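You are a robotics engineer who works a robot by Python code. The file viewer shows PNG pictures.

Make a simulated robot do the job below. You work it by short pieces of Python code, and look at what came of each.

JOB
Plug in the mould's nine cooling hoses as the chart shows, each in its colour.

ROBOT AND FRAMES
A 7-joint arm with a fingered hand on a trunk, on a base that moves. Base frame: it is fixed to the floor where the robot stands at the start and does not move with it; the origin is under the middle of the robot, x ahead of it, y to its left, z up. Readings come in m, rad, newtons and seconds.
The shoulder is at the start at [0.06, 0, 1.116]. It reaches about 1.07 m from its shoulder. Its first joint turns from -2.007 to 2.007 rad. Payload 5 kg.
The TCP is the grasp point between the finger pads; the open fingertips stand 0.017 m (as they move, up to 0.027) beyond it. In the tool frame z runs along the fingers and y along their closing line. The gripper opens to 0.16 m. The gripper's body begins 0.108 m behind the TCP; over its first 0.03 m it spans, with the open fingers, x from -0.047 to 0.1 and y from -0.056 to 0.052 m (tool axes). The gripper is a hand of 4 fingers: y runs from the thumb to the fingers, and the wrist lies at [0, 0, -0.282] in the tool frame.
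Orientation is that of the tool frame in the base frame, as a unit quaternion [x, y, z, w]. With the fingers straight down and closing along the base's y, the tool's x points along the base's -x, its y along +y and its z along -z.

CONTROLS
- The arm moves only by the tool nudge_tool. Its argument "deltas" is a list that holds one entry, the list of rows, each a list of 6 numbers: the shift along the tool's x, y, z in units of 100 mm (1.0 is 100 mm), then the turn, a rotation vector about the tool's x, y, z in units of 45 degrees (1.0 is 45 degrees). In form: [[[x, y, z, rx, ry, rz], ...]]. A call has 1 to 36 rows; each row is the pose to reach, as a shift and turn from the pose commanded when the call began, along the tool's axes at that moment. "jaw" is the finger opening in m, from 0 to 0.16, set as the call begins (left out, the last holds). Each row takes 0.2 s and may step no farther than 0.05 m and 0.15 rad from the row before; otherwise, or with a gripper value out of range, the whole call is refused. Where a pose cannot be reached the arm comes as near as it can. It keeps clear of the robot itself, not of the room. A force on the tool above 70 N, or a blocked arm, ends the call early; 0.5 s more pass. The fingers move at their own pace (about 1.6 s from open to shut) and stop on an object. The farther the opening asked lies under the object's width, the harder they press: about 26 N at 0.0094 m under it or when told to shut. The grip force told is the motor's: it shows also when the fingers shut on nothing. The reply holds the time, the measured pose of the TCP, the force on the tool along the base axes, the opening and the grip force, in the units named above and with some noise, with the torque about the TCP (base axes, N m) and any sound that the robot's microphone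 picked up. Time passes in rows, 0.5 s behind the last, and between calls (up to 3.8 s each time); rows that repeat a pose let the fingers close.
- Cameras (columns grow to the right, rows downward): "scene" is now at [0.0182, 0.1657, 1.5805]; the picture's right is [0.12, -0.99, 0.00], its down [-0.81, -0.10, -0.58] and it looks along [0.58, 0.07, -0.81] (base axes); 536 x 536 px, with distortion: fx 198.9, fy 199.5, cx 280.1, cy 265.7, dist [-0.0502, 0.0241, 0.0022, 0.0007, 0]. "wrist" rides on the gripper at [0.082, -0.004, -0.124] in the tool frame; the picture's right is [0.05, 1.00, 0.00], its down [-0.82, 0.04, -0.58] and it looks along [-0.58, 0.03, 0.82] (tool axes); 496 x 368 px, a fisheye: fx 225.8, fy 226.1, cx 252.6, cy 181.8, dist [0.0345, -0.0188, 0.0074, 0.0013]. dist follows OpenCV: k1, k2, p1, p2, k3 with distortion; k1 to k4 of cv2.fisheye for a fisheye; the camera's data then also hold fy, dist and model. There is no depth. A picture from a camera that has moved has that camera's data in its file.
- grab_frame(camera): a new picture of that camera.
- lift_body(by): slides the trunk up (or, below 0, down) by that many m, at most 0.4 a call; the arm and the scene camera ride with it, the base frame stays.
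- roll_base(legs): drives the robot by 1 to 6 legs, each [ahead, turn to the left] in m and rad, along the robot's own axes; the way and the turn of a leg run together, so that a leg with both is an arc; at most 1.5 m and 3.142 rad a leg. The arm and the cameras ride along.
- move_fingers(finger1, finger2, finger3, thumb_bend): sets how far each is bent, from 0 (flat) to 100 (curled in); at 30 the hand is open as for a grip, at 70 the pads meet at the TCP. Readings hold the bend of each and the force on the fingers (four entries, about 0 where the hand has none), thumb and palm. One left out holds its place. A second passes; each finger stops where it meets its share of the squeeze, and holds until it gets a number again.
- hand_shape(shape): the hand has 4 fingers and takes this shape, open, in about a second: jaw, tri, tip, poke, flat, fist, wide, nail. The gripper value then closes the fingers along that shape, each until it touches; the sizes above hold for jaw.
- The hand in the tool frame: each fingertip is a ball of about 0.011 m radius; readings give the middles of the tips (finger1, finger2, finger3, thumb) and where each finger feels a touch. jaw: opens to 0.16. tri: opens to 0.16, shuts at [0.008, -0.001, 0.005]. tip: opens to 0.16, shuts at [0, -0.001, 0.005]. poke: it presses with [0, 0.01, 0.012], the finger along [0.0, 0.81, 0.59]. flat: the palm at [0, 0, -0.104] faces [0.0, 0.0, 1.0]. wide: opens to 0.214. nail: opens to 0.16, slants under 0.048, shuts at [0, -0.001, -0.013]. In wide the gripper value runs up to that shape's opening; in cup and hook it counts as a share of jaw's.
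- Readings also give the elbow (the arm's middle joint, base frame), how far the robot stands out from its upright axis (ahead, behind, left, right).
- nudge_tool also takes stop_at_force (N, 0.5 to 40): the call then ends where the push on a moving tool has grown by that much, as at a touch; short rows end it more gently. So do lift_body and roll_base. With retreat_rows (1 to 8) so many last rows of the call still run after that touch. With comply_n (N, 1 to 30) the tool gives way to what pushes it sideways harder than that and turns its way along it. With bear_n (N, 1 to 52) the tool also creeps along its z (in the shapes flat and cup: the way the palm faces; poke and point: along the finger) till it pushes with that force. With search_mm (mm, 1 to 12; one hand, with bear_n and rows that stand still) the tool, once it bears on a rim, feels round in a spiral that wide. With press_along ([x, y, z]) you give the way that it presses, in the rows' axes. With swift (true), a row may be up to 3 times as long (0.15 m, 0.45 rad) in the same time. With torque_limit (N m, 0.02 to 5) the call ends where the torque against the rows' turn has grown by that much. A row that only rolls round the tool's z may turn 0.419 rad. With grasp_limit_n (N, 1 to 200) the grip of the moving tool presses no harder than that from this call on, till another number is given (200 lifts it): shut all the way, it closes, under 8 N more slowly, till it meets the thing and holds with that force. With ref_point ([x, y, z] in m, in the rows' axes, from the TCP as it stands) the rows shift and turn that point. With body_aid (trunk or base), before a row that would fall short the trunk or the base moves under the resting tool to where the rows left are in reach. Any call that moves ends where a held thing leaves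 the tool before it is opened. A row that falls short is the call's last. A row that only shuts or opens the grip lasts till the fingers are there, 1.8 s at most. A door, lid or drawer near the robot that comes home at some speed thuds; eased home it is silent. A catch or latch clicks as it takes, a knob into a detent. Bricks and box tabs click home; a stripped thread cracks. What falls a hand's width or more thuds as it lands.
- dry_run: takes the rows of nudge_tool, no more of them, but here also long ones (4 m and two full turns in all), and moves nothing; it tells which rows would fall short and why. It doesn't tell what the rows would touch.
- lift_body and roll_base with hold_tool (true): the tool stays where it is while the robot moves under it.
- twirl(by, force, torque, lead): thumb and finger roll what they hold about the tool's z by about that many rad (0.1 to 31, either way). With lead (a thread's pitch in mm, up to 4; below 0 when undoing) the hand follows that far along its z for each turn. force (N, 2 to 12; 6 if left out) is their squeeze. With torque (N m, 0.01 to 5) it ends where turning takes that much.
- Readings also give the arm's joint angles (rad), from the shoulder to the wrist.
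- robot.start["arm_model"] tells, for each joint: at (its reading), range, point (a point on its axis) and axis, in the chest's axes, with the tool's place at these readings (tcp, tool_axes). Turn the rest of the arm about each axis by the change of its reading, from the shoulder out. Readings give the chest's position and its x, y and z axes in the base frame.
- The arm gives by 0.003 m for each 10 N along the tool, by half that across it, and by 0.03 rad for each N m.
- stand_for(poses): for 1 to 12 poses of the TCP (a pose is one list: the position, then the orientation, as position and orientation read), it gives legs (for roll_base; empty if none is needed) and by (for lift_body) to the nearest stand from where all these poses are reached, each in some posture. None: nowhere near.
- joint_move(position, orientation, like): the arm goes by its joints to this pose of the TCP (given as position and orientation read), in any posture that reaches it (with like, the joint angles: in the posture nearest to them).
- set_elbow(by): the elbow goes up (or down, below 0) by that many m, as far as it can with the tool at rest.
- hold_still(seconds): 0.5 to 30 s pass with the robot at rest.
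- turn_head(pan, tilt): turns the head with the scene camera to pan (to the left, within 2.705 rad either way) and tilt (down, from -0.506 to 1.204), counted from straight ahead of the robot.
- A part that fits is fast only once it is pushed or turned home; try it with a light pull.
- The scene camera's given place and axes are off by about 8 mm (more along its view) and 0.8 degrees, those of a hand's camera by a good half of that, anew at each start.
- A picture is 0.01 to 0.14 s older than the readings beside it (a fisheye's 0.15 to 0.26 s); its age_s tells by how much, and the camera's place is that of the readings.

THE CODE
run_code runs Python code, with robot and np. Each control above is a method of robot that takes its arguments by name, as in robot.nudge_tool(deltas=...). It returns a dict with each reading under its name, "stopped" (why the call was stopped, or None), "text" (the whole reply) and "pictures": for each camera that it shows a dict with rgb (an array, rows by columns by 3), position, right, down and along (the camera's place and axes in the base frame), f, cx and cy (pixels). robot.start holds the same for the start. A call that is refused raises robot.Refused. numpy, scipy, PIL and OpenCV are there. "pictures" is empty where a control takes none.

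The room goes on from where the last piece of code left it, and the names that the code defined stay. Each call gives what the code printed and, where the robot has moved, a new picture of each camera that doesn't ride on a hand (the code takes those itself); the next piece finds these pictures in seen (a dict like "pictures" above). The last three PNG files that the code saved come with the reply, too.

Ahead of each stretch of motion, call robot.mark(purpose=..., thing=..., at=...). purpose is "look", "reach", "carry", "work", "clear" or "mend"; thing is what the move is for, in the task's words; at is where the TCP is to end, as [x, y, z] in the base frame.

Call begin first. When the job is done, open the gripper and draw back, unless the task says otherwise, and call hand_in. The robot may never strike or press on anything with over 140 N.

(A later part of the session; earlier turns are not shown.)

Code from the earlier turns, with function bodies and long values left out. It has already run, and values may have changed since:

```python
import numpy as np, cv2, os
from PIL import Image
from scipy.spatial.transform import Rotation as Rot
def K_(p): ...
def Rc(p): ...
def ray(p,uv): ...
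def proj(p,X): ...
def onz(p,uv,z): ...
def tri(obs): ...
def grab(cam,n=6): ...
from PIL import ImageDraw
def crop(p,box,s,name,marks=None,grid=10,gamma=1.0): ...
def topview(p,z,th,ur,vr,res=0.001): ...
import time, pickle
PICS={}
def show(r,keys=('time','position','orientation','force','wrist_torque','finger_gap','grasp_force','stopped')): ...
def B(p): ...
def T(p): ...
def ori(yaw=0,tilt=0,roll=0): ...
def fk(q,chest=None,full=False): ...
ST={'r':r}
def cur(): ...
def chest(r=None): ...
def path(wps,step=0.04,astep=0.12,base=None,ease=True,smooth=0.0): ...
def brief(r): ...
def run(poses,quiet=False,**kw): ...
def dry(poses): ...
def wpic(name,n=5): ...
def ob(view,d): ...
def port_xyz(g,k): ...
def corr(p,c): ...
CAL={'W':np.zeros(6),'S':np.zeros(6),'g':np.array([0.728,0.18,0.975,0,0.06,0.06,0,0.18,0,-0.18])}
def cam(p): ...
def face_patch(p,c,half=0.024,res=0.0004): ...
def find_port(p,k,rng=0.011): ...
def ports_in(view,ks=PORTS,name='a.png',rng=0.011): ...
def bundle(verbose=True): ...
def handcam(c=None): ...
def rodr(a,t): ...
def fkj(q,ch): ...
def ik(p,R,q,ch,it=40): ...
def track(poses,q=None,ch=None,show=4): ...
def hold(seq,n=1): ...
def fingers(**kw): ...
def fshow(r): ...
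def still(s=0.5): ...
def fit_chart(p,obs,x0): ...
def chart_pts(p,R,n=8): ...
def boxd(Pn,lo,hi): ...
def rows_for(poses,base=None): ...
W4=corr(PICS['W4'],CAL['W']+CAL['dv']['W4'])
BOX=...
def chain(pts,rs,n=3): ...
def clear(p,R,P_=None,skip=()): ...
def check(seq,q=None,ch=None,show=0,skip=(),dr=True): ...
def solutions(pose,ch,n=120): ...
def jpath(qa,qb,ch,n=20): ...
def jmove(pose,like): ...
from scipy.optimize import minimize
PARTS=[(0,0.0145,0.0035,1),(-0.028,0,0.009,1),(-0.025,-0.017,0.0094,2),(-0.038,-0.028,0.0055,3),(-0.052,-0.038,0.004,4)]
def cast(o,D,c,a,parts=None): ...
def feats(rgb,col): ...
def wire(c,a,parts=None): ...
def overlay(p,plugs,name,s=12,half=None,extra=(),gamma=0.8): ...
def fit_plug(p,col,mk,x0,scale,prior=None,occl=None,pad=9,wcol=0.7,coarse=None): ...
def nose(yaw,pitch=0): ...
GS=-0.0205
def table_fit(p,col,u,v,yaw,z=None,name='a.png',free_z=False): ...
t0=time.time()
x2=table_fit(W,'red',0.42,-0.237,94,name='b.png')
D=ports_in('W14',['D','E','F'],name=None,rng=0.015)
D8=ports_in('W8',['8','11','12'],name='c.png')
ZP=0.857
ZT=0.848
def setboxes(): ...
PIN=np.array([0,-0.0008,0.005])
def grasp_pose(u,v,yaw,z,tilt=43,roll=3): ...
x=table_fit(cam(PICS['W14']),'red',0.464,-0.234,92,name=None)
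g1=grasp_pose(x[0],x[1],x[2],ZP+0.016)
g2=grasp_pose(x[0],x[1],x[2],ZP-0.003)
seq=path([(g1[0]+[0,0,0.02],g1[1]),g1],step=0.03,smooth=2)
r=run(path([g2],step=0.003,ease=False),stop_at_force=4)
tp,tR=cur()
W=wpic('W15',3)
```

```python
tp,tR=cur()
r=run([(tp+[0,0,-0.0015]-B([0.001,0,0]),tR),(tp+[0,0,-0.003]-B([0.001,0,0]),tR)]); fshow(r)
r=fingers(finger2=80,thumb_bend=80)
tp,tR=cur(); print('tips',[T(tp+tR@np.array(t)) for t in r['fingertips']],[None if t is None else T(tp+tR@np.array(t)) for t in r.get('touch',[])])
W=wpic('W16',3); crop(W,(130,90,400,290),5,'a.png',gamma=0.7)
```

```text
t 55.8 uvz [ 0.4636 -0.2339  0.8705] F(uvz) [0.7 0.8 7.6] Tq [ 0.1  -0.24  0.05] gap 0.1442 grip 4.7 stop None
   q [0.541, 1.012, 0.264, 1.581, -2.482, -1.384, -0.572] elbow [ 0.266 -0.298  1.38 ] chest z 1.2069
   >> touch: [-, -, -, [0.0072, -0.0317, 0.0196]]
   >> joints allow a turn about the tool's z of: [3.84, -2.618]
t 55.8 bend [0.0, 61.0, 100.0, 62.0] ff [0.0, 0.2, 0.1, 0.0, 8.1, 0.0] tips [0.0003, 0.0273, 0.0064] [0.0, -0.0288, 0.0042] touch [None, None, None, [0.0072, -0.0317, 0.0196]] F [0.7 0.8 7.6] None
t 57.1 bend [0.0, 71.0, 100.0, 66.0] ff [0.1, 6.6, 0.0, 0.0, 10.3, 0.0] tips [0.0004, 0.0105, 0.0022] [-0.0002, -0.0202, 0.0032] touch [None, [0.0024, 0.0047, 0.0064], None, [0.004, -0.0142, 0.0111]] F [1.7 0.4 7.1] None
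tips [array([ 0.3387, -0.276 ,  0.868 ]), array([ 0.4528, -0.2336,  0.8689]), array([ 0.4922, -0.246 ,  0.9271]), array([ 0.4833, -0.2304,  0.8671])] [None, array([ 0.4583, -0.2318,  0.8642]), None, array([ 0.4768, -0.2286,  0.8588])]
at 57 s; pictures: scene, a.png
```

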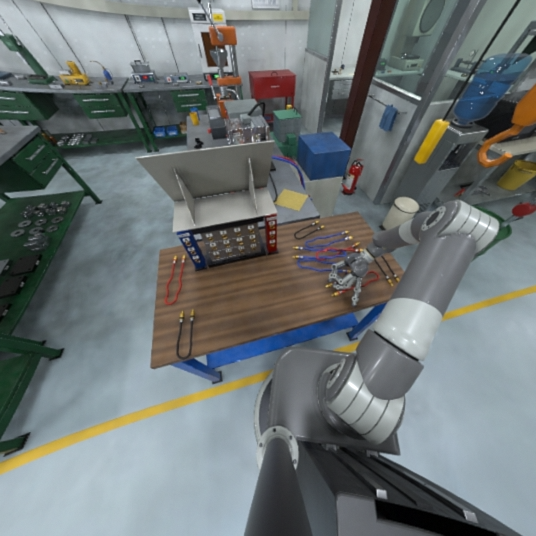

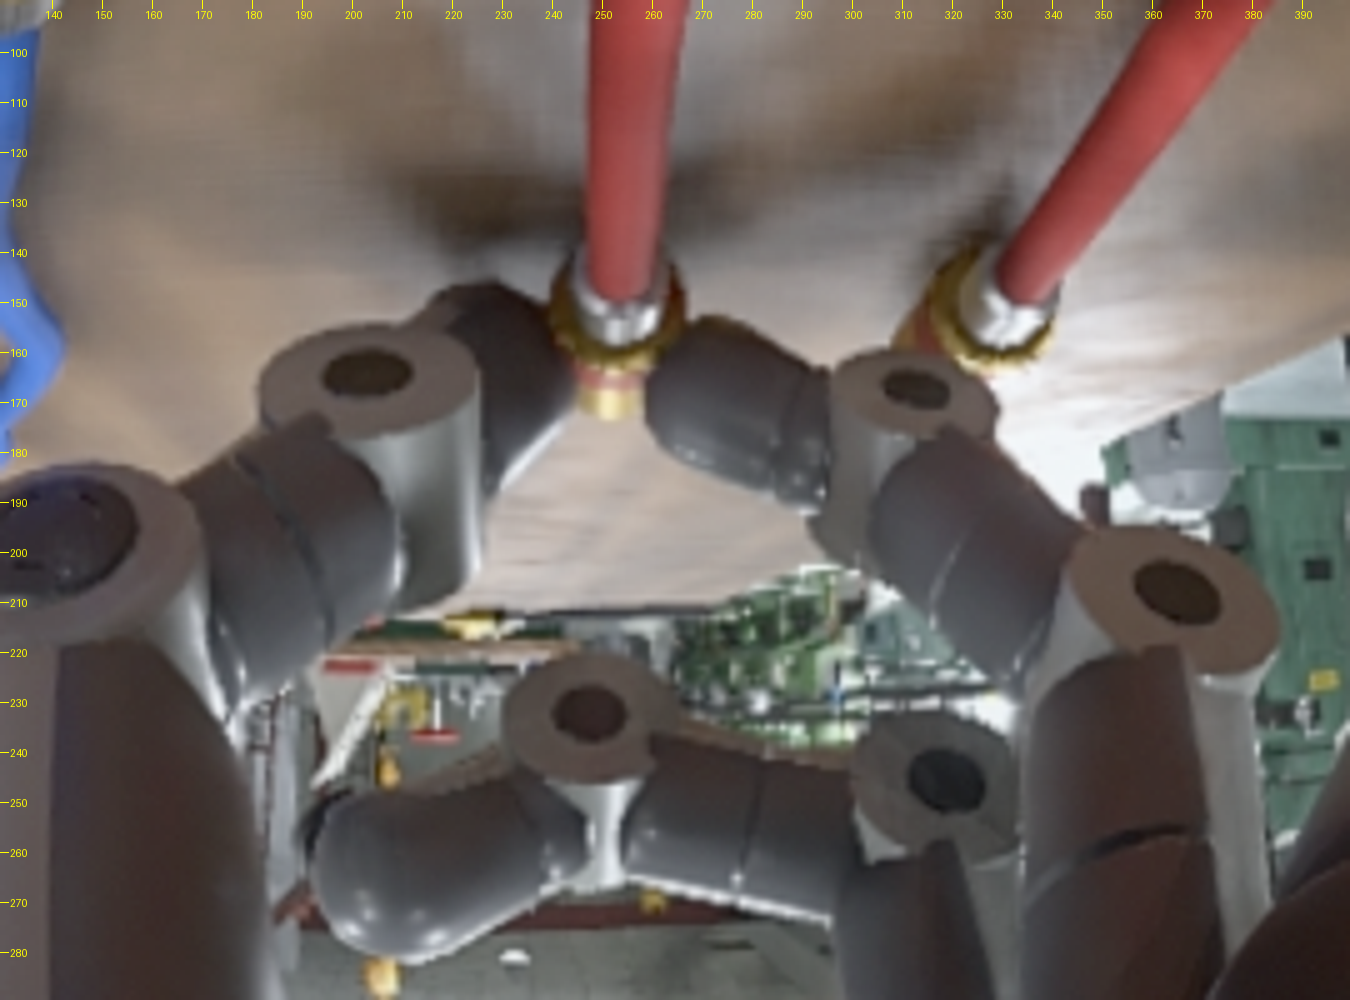

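```python
robot.mark(purpose='carry',thing='red hose',at=list(port_xyz(CAL['g'],'F')))
tp,tR=ST['cmd']
r=run(hold([(tp+[0,0,h],tR) for h in (0.004,0.010,0.017,0.023)])); fshow(r)
W=wpic('W17',3); crop(W,(130,90,400,290),5,'a.png',gamma=0.7)
```

```text
(ended 0.0048 m, 0.003 rad off the last row)
t 58.4 uvz [ 0.4641 -0.2351  0.8861] F(uvz) [-0.4 -0.7  0. ] Tq [0.03 0.01 0.  ] gap 0.1284 grip 0.1 stop stopped in row 5: the held thing left the tool; the commanded pose is now the measured one
   q [0.538, 0.979, 0.26, 1.593, -2.47, -1.41, -0.548] elbow [ 0.264 -0.293  1.388] chest z 1.2068
   >> joints allow a turn about the tool's z of: [3.84, -2.618]
   >> stopped in row 5: the held thing left the tool; the commanded pose is now the measured one
t 58.4 bend [0.0, 73.0, 100.0, 36.0] ff [0.0, 0.1, 0.0, 0.0, 0.0, 0.0] tips [0.0009, 0.0052, -0.0003] [-0.0012, -0.0116, 0.0052] touch None F [-0.4 -0.7  0. ] stopped in row 5: the held thing left the tool; the commanded pose is now the measured one
at 59 s; pictures: scene, a.png
```

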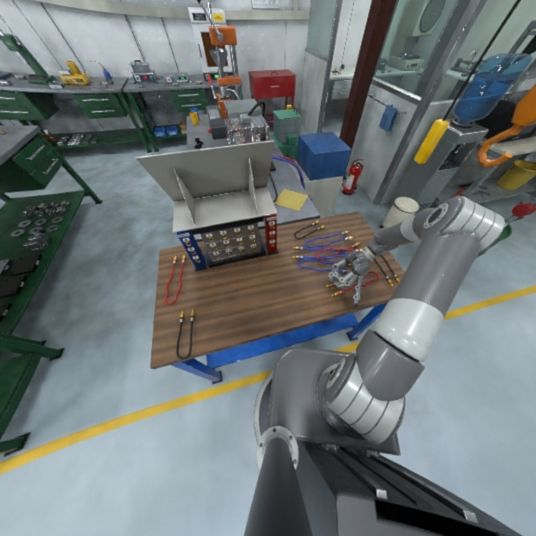

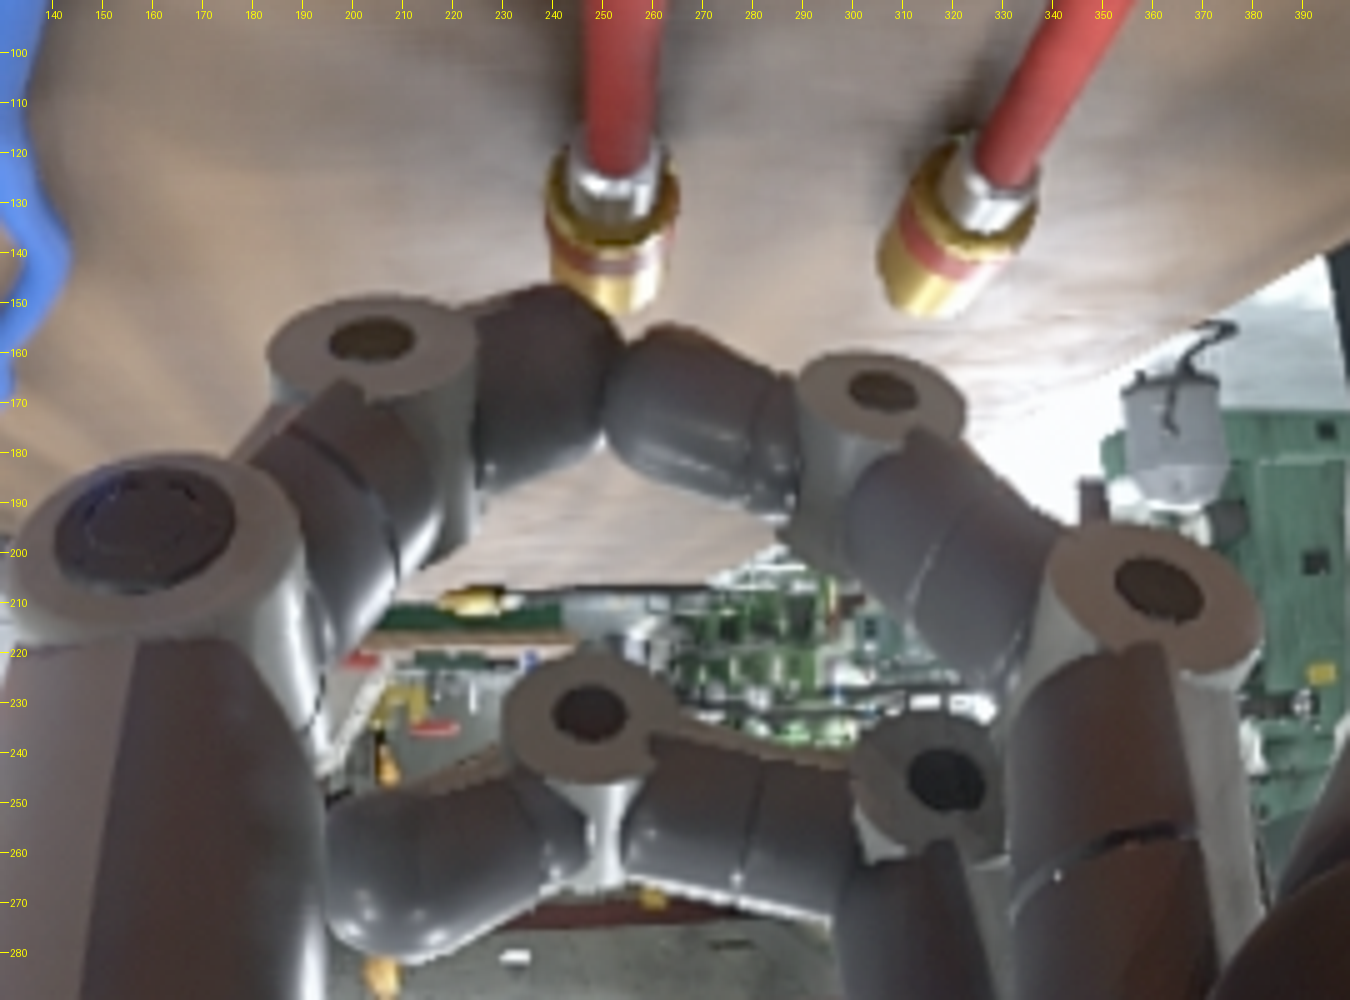

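```python
robot.mark(purpose='mend',thing='red hose',at=list(B([0.49,-0.235,0.87])))
tp,tR=cur()
r=run([(tp+[0,0,0.007],tR),(tp+[0,0,0.014],tR)],quiet=True)
r=fingers(finger2=50,thumb_bend=88)
W=wpic('W18',3); crop(W,(150,110,420,290),5,'a.png',gamma=0.7,marks=proj(handcam(),np.array(r['fingertips'])))
```

```text
t 60.6 bend [0.0, 53.0, 100.0, 92.0] ff [0.0, 0.0, 0.0, 0.0, 0.1, 0.0] tips [-0.0002, 0.0439, 0.0076] [0.0006, 0.0176, -0.0181] touch None F [ 0.   0.1 -0.2] None
at 61 s; pictures: scene, a.png
```

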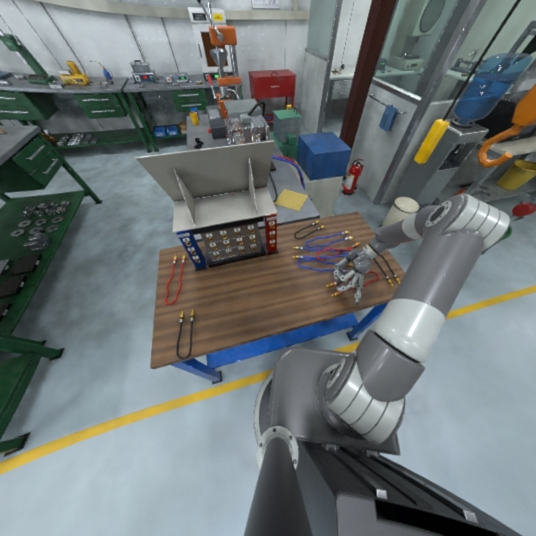

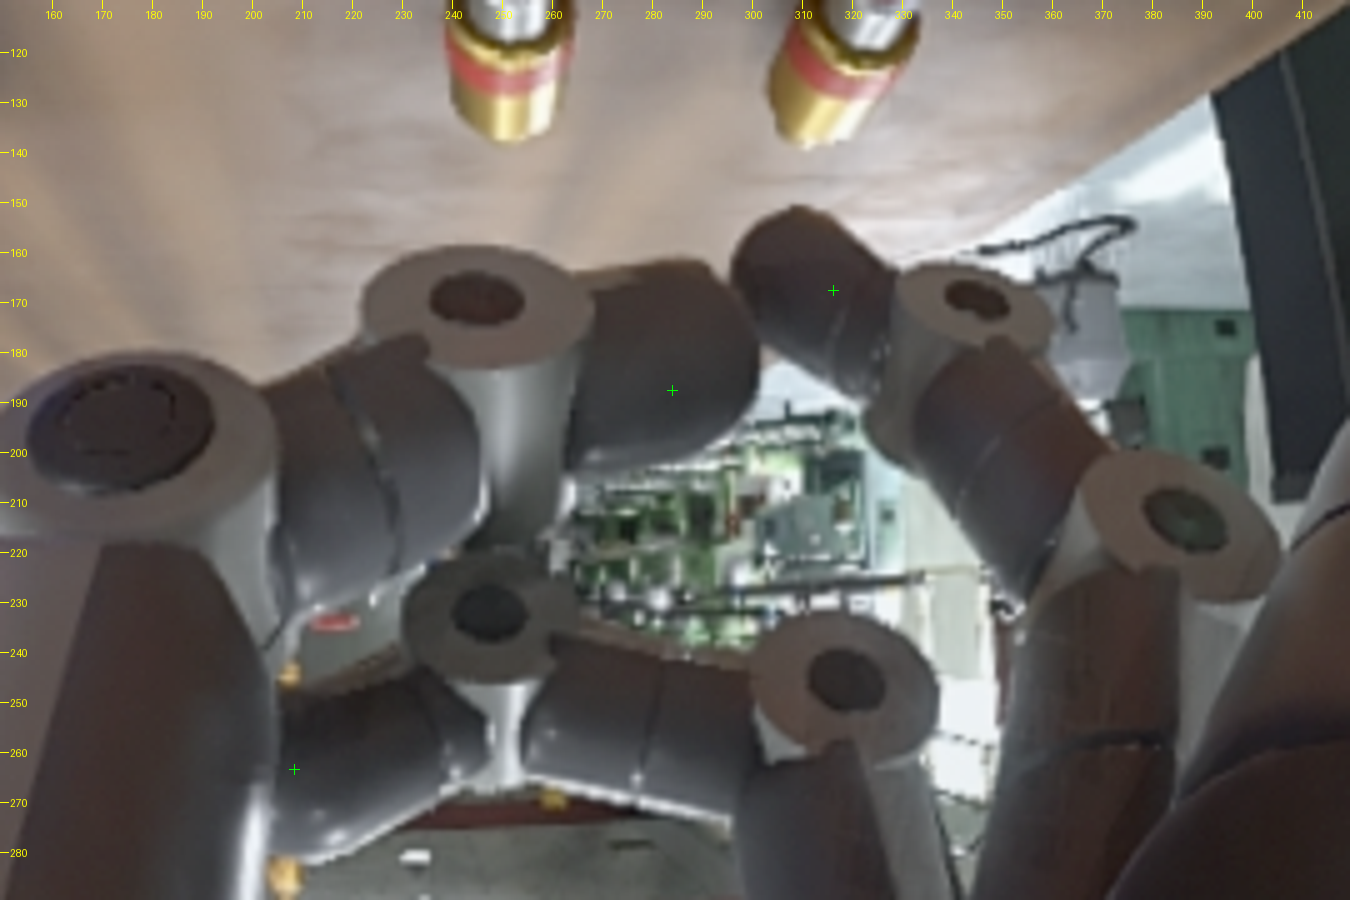

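```python
r=fingers(finger2=53,thumb_bend=77)
r=still(0.5)
W=wpic('W19',3); crop(W,(150,110,420,290),5,'a.png',gamma=0.7,marks=proj(handcam(),np.array(r['fingertips'])))
x=table_fit(cam(W),'red',0.465,-0.232,93,name='b.png',free_z=True)
x=table_fit(cam(W),'red',0.465,-0.232,93,z=0.858,name=None)
```

```text
t 61.5 bend [0.0, 53.0, 100.0, 80.0] ff [0.0, 0.0, 0.0, 0.1, 0.1, 0.0] tips [0.0002, 0.0448, 0.0066] [-0.0004, 0.008, -0.0141] touch None F [ 0.1  0.2 -0.3] None
t 62.0 bend [0.0, 53.0, 100.0, 80.0] ff [0.1, 0.0, 0.0, 0.1, 0.1, 0.0] tips [0.0002, 0.0448, 0.0066] [-0.0004, 0.008, -0.0141] touch None F [-0.2  0.2 -0.2] None
plug [ 0.4636 -0.2293 94.5872  0.8566] cost 112.9
plug [ 0.4638 -0.2321 94.6682] cost 118.9
at 62 s; pictures: scene, a.png, b.png
```

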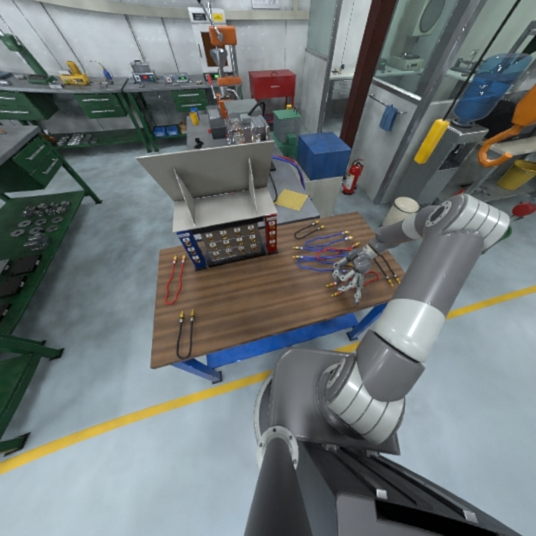

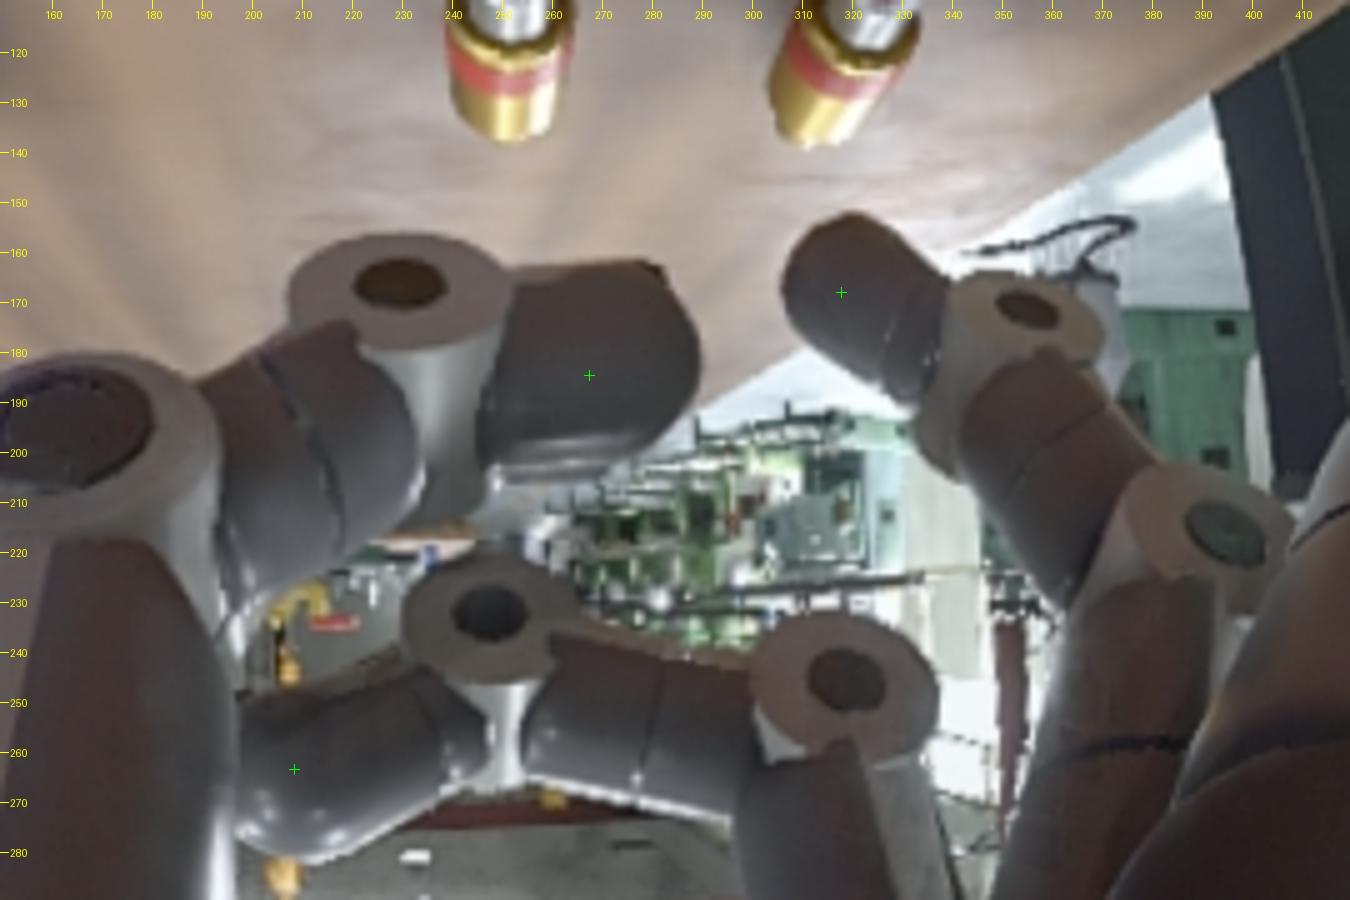

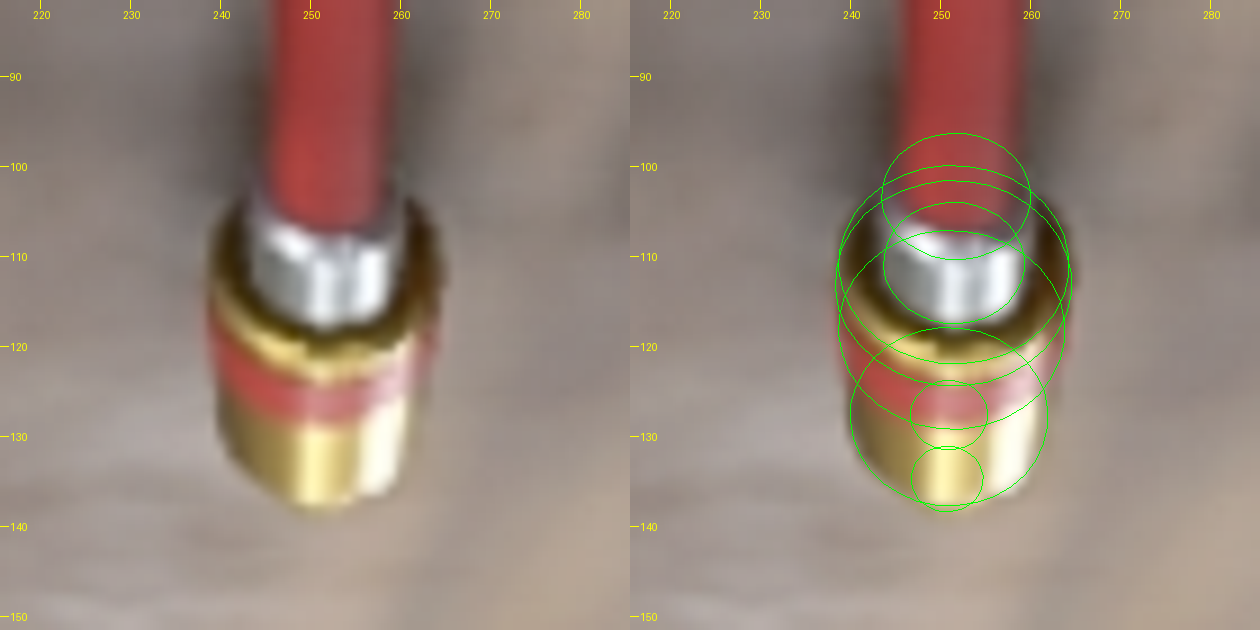

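```python
r=fingers(finger2=52,thumb_bend=72)
tips=np.array(r['fingertips']); f2,thb=tips[1].copy(),tips[3].copy(); f2[0]=thb[0]=0
def grasp_frame(yaw,tilt,roll,f2,thb):
    d=f2-thb; beta=np.arctan2(d[2],d[1])
    return ori(yaw,tilt,roll)@Rot.from_euler('x',-beta).as_matrix()
Rg=grasp_frame(94,43,-4.5,f2,thb); e=(f2-thb)/np.linalg.norm(f2-thb); pin=thb+e*(0.013+0.009+0.003)
print(f2,thb,np.linalg.norm(f2-thb),T(Rg@e))
pg=B([0.464,-0.2312,0.858+0.006])-Rg@pin
print([T(pg+Rg@t) for t in tips],clear(pg,Rg))
r=run(path([(pg+[0,0,0.022],Rg),(pg+[0,0,0.010],Rg)],step=0.02))
W=wpic('W20',2); crop(W,(150,90,420,290),4,'b.png',gamma=0.7,marks=proj(handcam(),np.array(r['fingertips'])))
r=run(path([(pg+[0,0,-0.003],Rg)],step=0.003,ease=False),stop_at_force=4); fshow(r)
def tipsw(r):
    tp,tR=cur(); print('tips',[T(tp+tR@np.array(t)) for t in r['fingertips']],'touch',[None if t is None else T(tp+tR@np.array(t)) for t in r.get('touch') or []])
tipsw(r)
W=wpic('W21',3); crop(W,(150,90,420,290),5,'a.png',gamma=0.7,marks=proj(handcam(),np.array(r['fingertips'])))
```

```text
t 63.2 bend [0.0, 52.0, 100.0, 72.0] ff [0.1, 0.0, 0.0, 0.1, 0.0, 0.0] tips [0.0004, 0.0456, 0.006] [0.0001, -0.0087, 0.0019] touch None F [-0.2  0.1 -0. ] None
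[0.     0.0456 0.006 ] [ 0.     -0.0087  0.0019] 0.05445456821975545 [-0.9945 -0.0695 -0.0785]
[array([ 0.3586, -0.2803,  0.8557]), array([ 0.4347, -0.2335,  0.8614]), array([ 0.5055, -0.2425,  0.9258]), array([ 0.4889, -0.2295,  0.8659])] (-0.0031, 'table', 'f1')
t 64.3 uvz [ 0.4802 -0.2327  0.8762] F(uvz) [ 0.5 -0.1  0.1] Tq [0.   0.   0.03] gap 0.1243 grip 0.0 stop None
   q [0.532, 1.007, 0.276, 1.567, -2.471, -1.381, -0.639] elbow [ 0.271 -0.297  1.382] chest z 1.2068
   >> joints allow a turn about the tool's z of: [3.84, -2.618]
   (ended 0.0055 m, 0.008 rad off the last row)
t 65.7 uvz [ 0.4806 -0.2318  0.8696] F(uvz) [-0.7 -0.2  2.2] Tq [-0.05  0.21 -0.03] gap 0.1247 grip 0.8 stop stopped in row 5: the force on the tool changed by as much as was asked; the commanded pose now lies on the row's line, as far along as the tool got
   q [0.522, 1.019, 0.267, 1.559, -2.473, -1.374, -0.639] elbow [ 0.275 -0.296  1.377] chest z 1.2068
   >> touch: [[0.0358, 0.1268, -0.0097], -, -, -]
   >> joints allow a turn about the tool's z of: [3.84, -2.618]
   >> stopped in row 5: the force on the tool changed by as much as was asked; the commanded pose now lies on the row's line, as far along as the tool got
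t 65.7 bend [0.0, 51.0, 100.0, 72.0] ff [1.8, 0.0, 0.1, 0.0, 0.0, 0.0] tips [-0.0006, 0.0472, 0.0072] [-0.0004, -0.009, 0.0018] touch [[0.0358, 0.1268, -0.0097], None, None, None] F [-0.7 -0.2  2.2] stopped in row 5: the force on the tool changed by as much as was asked; the commanded pose now lies on the row's line, as far along as the tool got
tips [array([ 0.359 , -0.28  ,  0.8595]), array([ 0.4332, -0.232 ,  0.8638]), array([ 0.506 , -0.2424,  0.9282]), array([ 0.4894, -0.2293,  0.8687])] touch [array([ 0.3589, -0.2792,  0.8502]), None, None, None]
at 66 s; pictures: scene, b.png, a.png
```

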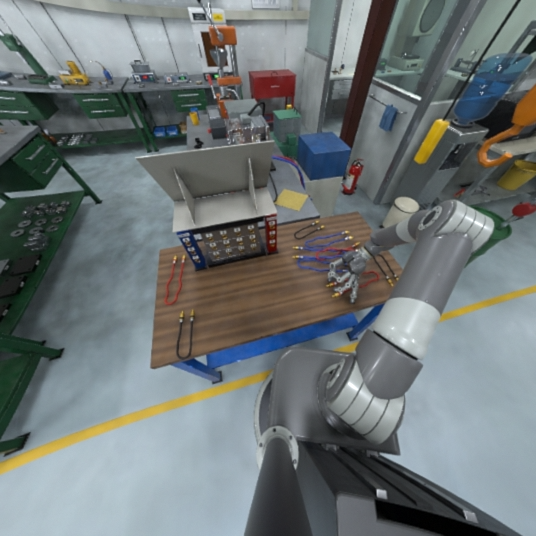

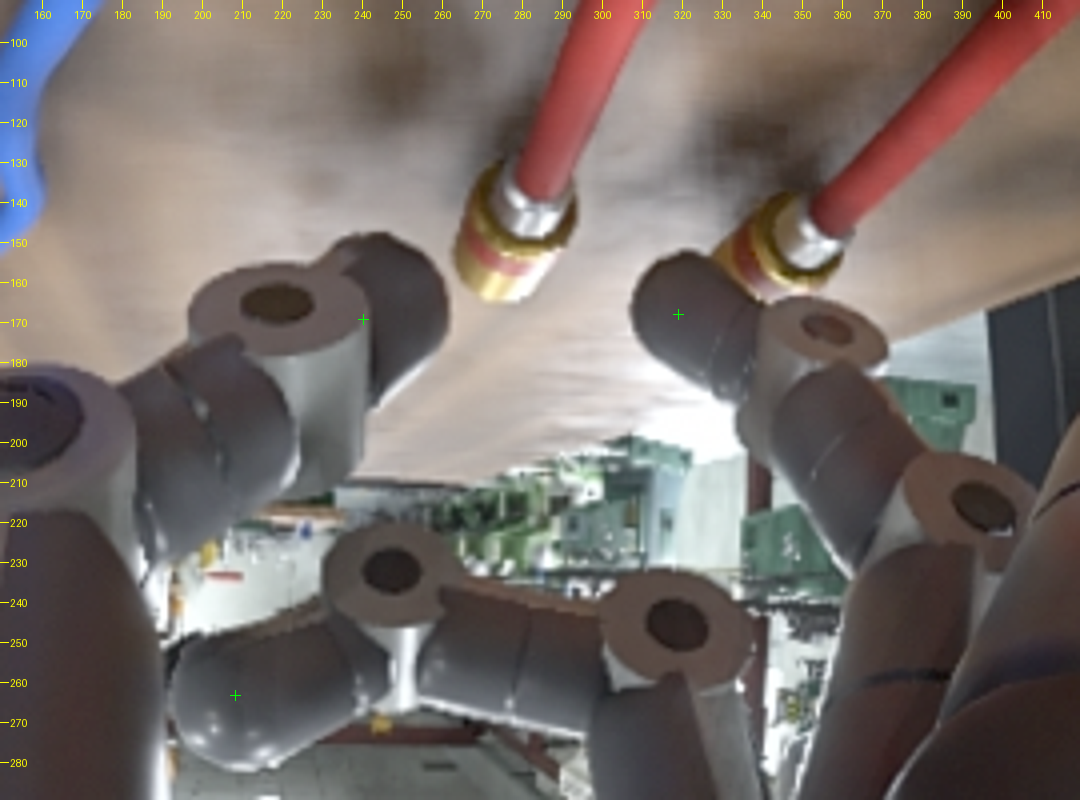

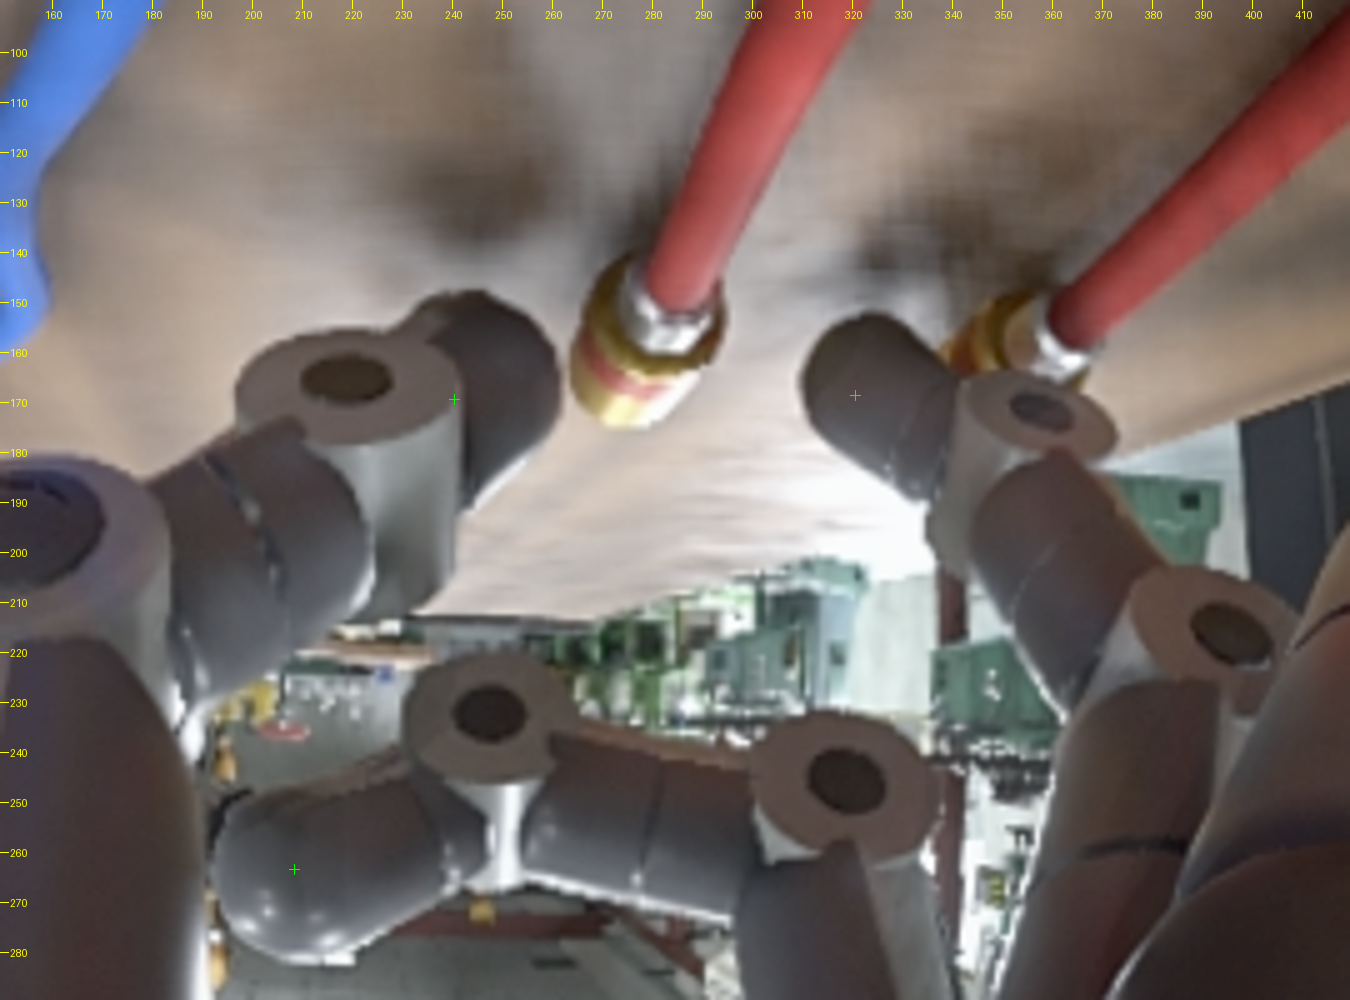

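```python
Rg=grasp_frame(94,40,-3.8,f2,thb); pg=B([0.4635,-0.2312,0.858+0.006])-Rg@pin
r=run([(pg+[0,0,0.001],Rg),(pg+[0,0,-0.001],Rg),(pg+[0,0,-0.002],Rg)],stop_at_force=6); fshow(r); tipsw(r)
r=fingers(finger2=76); tipsw(r)
W=wpic('W22',3); crop(W,(150,90,420,290),5,'a.png',gamma=0.7,marks=proj(handcam(),np.array(r['fingertips'])))
```

```text
(ended 0.0040 m, 0.004 rad off the last row)
t 67.2 uvz [ 0.4791 -0.2315  0.869 ] F(uvz) [ 0.8 -0.4  3.7] Tq [-0.01  0.12  0.04] gap 0.1238 grip 1.9 stop stopped in row 3: the force on the tool changed by as much as was asked; the commanded pose now lies on the row's line, as far along as the tool got
   q [0.499, 0.99, 0.25, 1.592, -2.496, -1.323, -0.642] elbow [ 0.276 -0.288  1.385] chest z 1.2068
   >> touch: [-, [0.0059, 0.047, 0.0204], -, -]
   >> joints allow a turn about the tool's z of: [3.84, -2.618]
   >> stopped in row 3: the force on the tool changed by as much as was asked; the commanded pose now lies on the row's line, as far along as the tool got
t 67.2 bend [0.0, 52.0, 100.0, 72.0] ff [0.0, 3.8, 0.0, 0.0, 0.0, 0.0] tips [0.0006, 0.0452, 0.007] [-0.0004, -0.009, 0.0018] touch [None, [0.0059, 0.047, 0.0204], None, None] F [ 0.8 -0.4  3.7] stopped in row 3: the force on the tool changed by as much as was asked; the commanded pose now lies on the row's line, as far along as the tool got
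tips [array([ 0.3567, -0.2791,  0.8614]), array([ 0.4338, -0.2327,  0.863 ]), array([ 0.5049, -0.2393,  0.9279]), array([ 0.4879, -0.229 ,  0.8679])] touch [None, array([ 0.4316, -0.2284,  0.8493]), None, None]
t 68.5 bend [0.0, 56.0, 100.0, 72.0] ff [0.0, 4.3, 0.0, 0.0, 0.0, 0.0] tips [0.0001, 0.0396, 0.0073] [-0.0004, -0.009, 0.0018] touch [None, [0.0063, 0.0394, 0.0201], None, None] F [-1.  -0.2  3.9] None
tips [array([ 0.3559, -0.2813,  0.8626]), array([ 0.4383, -0.2322,  0.8633]), array([ 0.504 , -0.2398,  0.9279]), array([ 0.4869, -0.2295,  0.868 ])] touch [None, array([ 0.4381, -0.2288,  0.8495]), None, None]
at 68 s; pictures: scene, a.png
```

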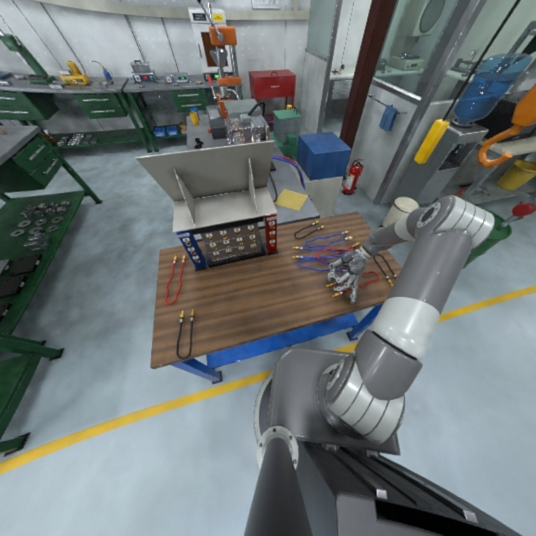

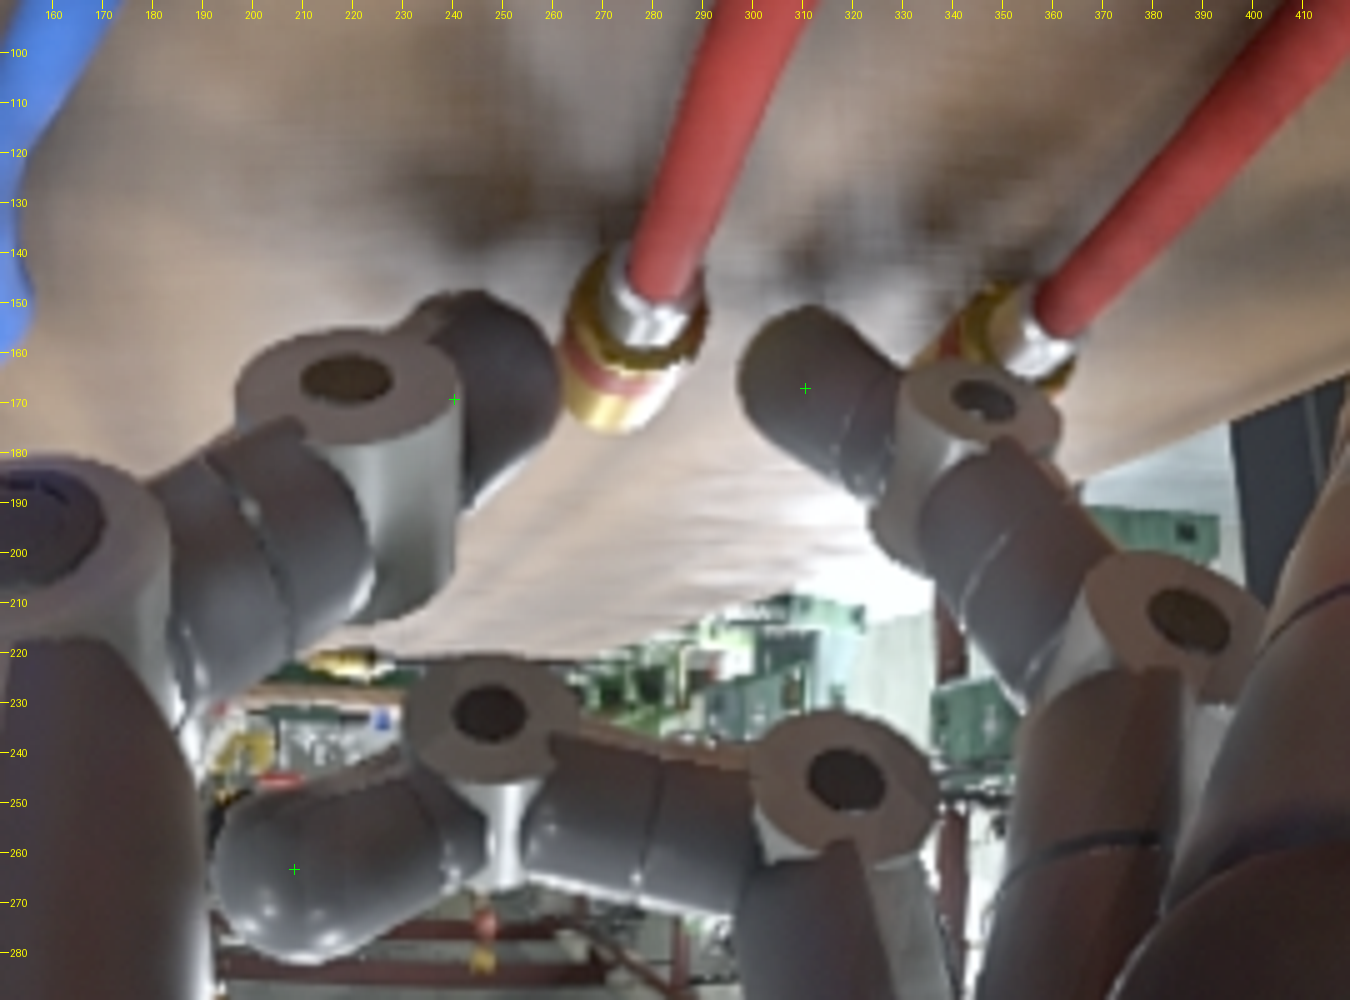

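```python
tp,tR=ST['cmd']
r=run(hold([(tp+[0,0,0.0012],tR)],2)); fshow(r); tipsw(r)
W=wpic('W23',3); crop(W,(150,90,420,290),5,'a.png',gamma=0.7,marks=proj(handcam(),np.array(r['fingertips'])))
```

```text
t 69.5 uvz [ 0.4792 -0.2309  0.8696] F(uvz) [-0.3  0.   1.4] Tq [ 0.03 -0.   -0.01] gap 0.1259 grip 0.3 stop None
   q [0.503, 0.99, 0.251, 1.593, -2.494, -1.321, -0.648] elbow [ 0.279 -0.286  1.386] chest z 1.2068
   >> joints allow a turn about the tool's z of: [3.84, -2.618]
t 69.5 bend [0.0, 60.0, 100.0, 72.0] ff [0.1, 0.1, 0.0, 0.1, 0.0, 0.1] tips [0.0004, 0.0311, 0.0069] [-0.0004, -0.009, 0.0018] touch None F [-0.3  0.   1.4] None
tips [array([ 0.357 , -0.2794,  0.8622]), array([ 0.4479, -0.2304,  0.8638]), array([ 0.5047, -0.2388,  0.9285]), array([ 0.488 , -0.2284,  0.8686])] touch []
at 70 s; pictures: scene, a.png
```

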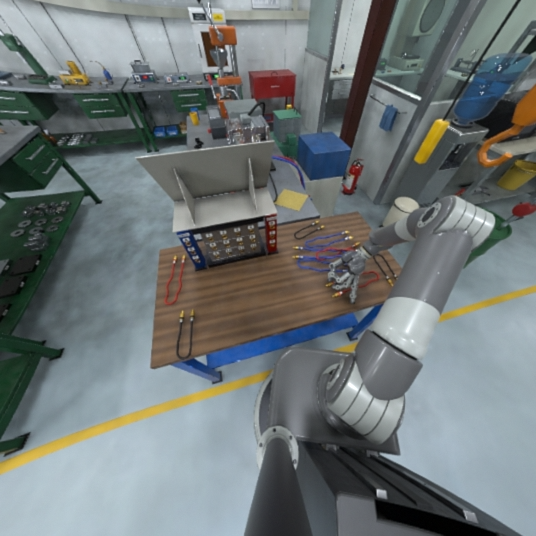

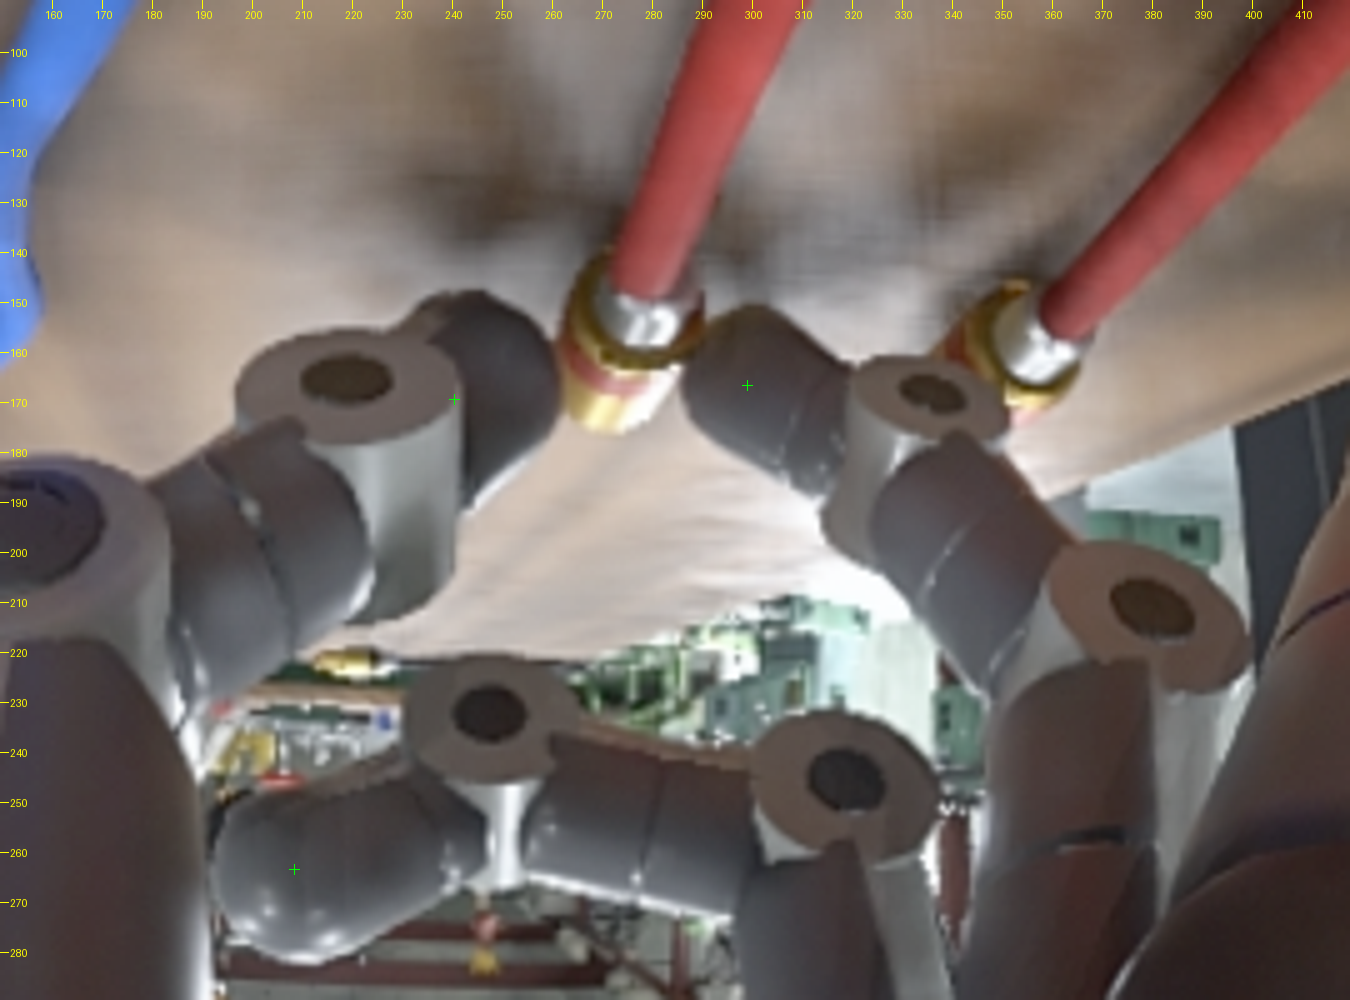

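```python
tp,tR=ST['cmd']; c=B([0.466,-0.230,0.866]); dR=Rot.from_rotvec(nose(94)*np.radians(3.2)).as_matrix()
r=run(hold([(c+dR@(tp-c)+[0,0,-0.002],dR@tR)],1)); fshow(r); tipsw(r)
r=fingers(finger2=78,thumb_bend=80); tipsw(r)
W=wpic('W24',3); crop(W,(150,90,420,290),5,'a.png',gamma=0.7,marks=proj(handcam(),np.array(r['fingertips'])))
```

```text
(ended 0.0024 m, 0.013 rad off the last row)
t 70.8 uvz [ 0.4789 -0.2312  0.8698] F(uvz) [-0.7 -0.2  3.2] Tq [ 0.03 -0.03 -0.01] gap 0.1267 grip 3.8 stop stopped in row 2: the held thing left the tool; the commanded pose is now the measured one
   q [0.476, 1.0, 0.236, 1.566, -2.494, -1.363, -0.586] elbow [ 0.281 -0.285  1.383] chest z 1.2067
   >> touch: [-, [0.0017, 0.017, 0.0089], -, [0.0049, -0.0048, 0.0118]]
   >> joints allow a turn about the tool's z of: [3.84, -2.618]
   >> stopped in row 2: the held thing left the tool; the commanded pose is now the measured one
t 70.8 bend [0.0, 63.0, 100.0, 70.0] ff [0.0, 2.6, 0.0, 0.1, 5.3, 0.0] tips [-0.0001, 0.0247, 0.007] [-0.0004, -0.0103, 0.0045] touch [None, [0.0017, 0.017, 0.0089], None, [0.0049, -0.0048, 0.0118]] F [-0.7 -0.2  3.2] stopped in row 2: the held thing left the tool; the commanded pose is now the measured one
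tips [array([ 0.3566, -0.2798,  0.8684]), array([ 0.4537, -0.2295,  0.8654]), array([ 0.5072, -0.2388,  0.9275]), array([ 0.4887, -0.2269,  0.8662])] touch [None, array([ 0.4613, -0.2288,  0.8625]), None, array([ 0.4828, -0.2269,  0.8574])]
t 71.9 bend [0.0, 63.0, 100.0, 78.0] ff [0.0, 10.0, 0.0, 0.0, 9.3, 0.0] tips [-0.0001, 0.0247, 0.007] [-0.0003, -0.0043, -0.0016] touch [None, [0.0016, 0.0184, 0.0079], None, [0.0015, 0.0017, 0.0105]] F [-0.1  0.1  3.7] None
tips [array([ 0.3575, -0.2803,  0.87  ]), array([ 0.4544, -0.2298,  0.8669]), array([ 0.5081, -0.239 ,  0.9289]), array([ 0.4841, -0.2317,  0.8724])] touch [None, array([ 0.4607, -0.2298,  0.8649]), None, array([ 0.477 , -0.2261,  0.8623])]
at 72 s; pictures: scene, a.png
```

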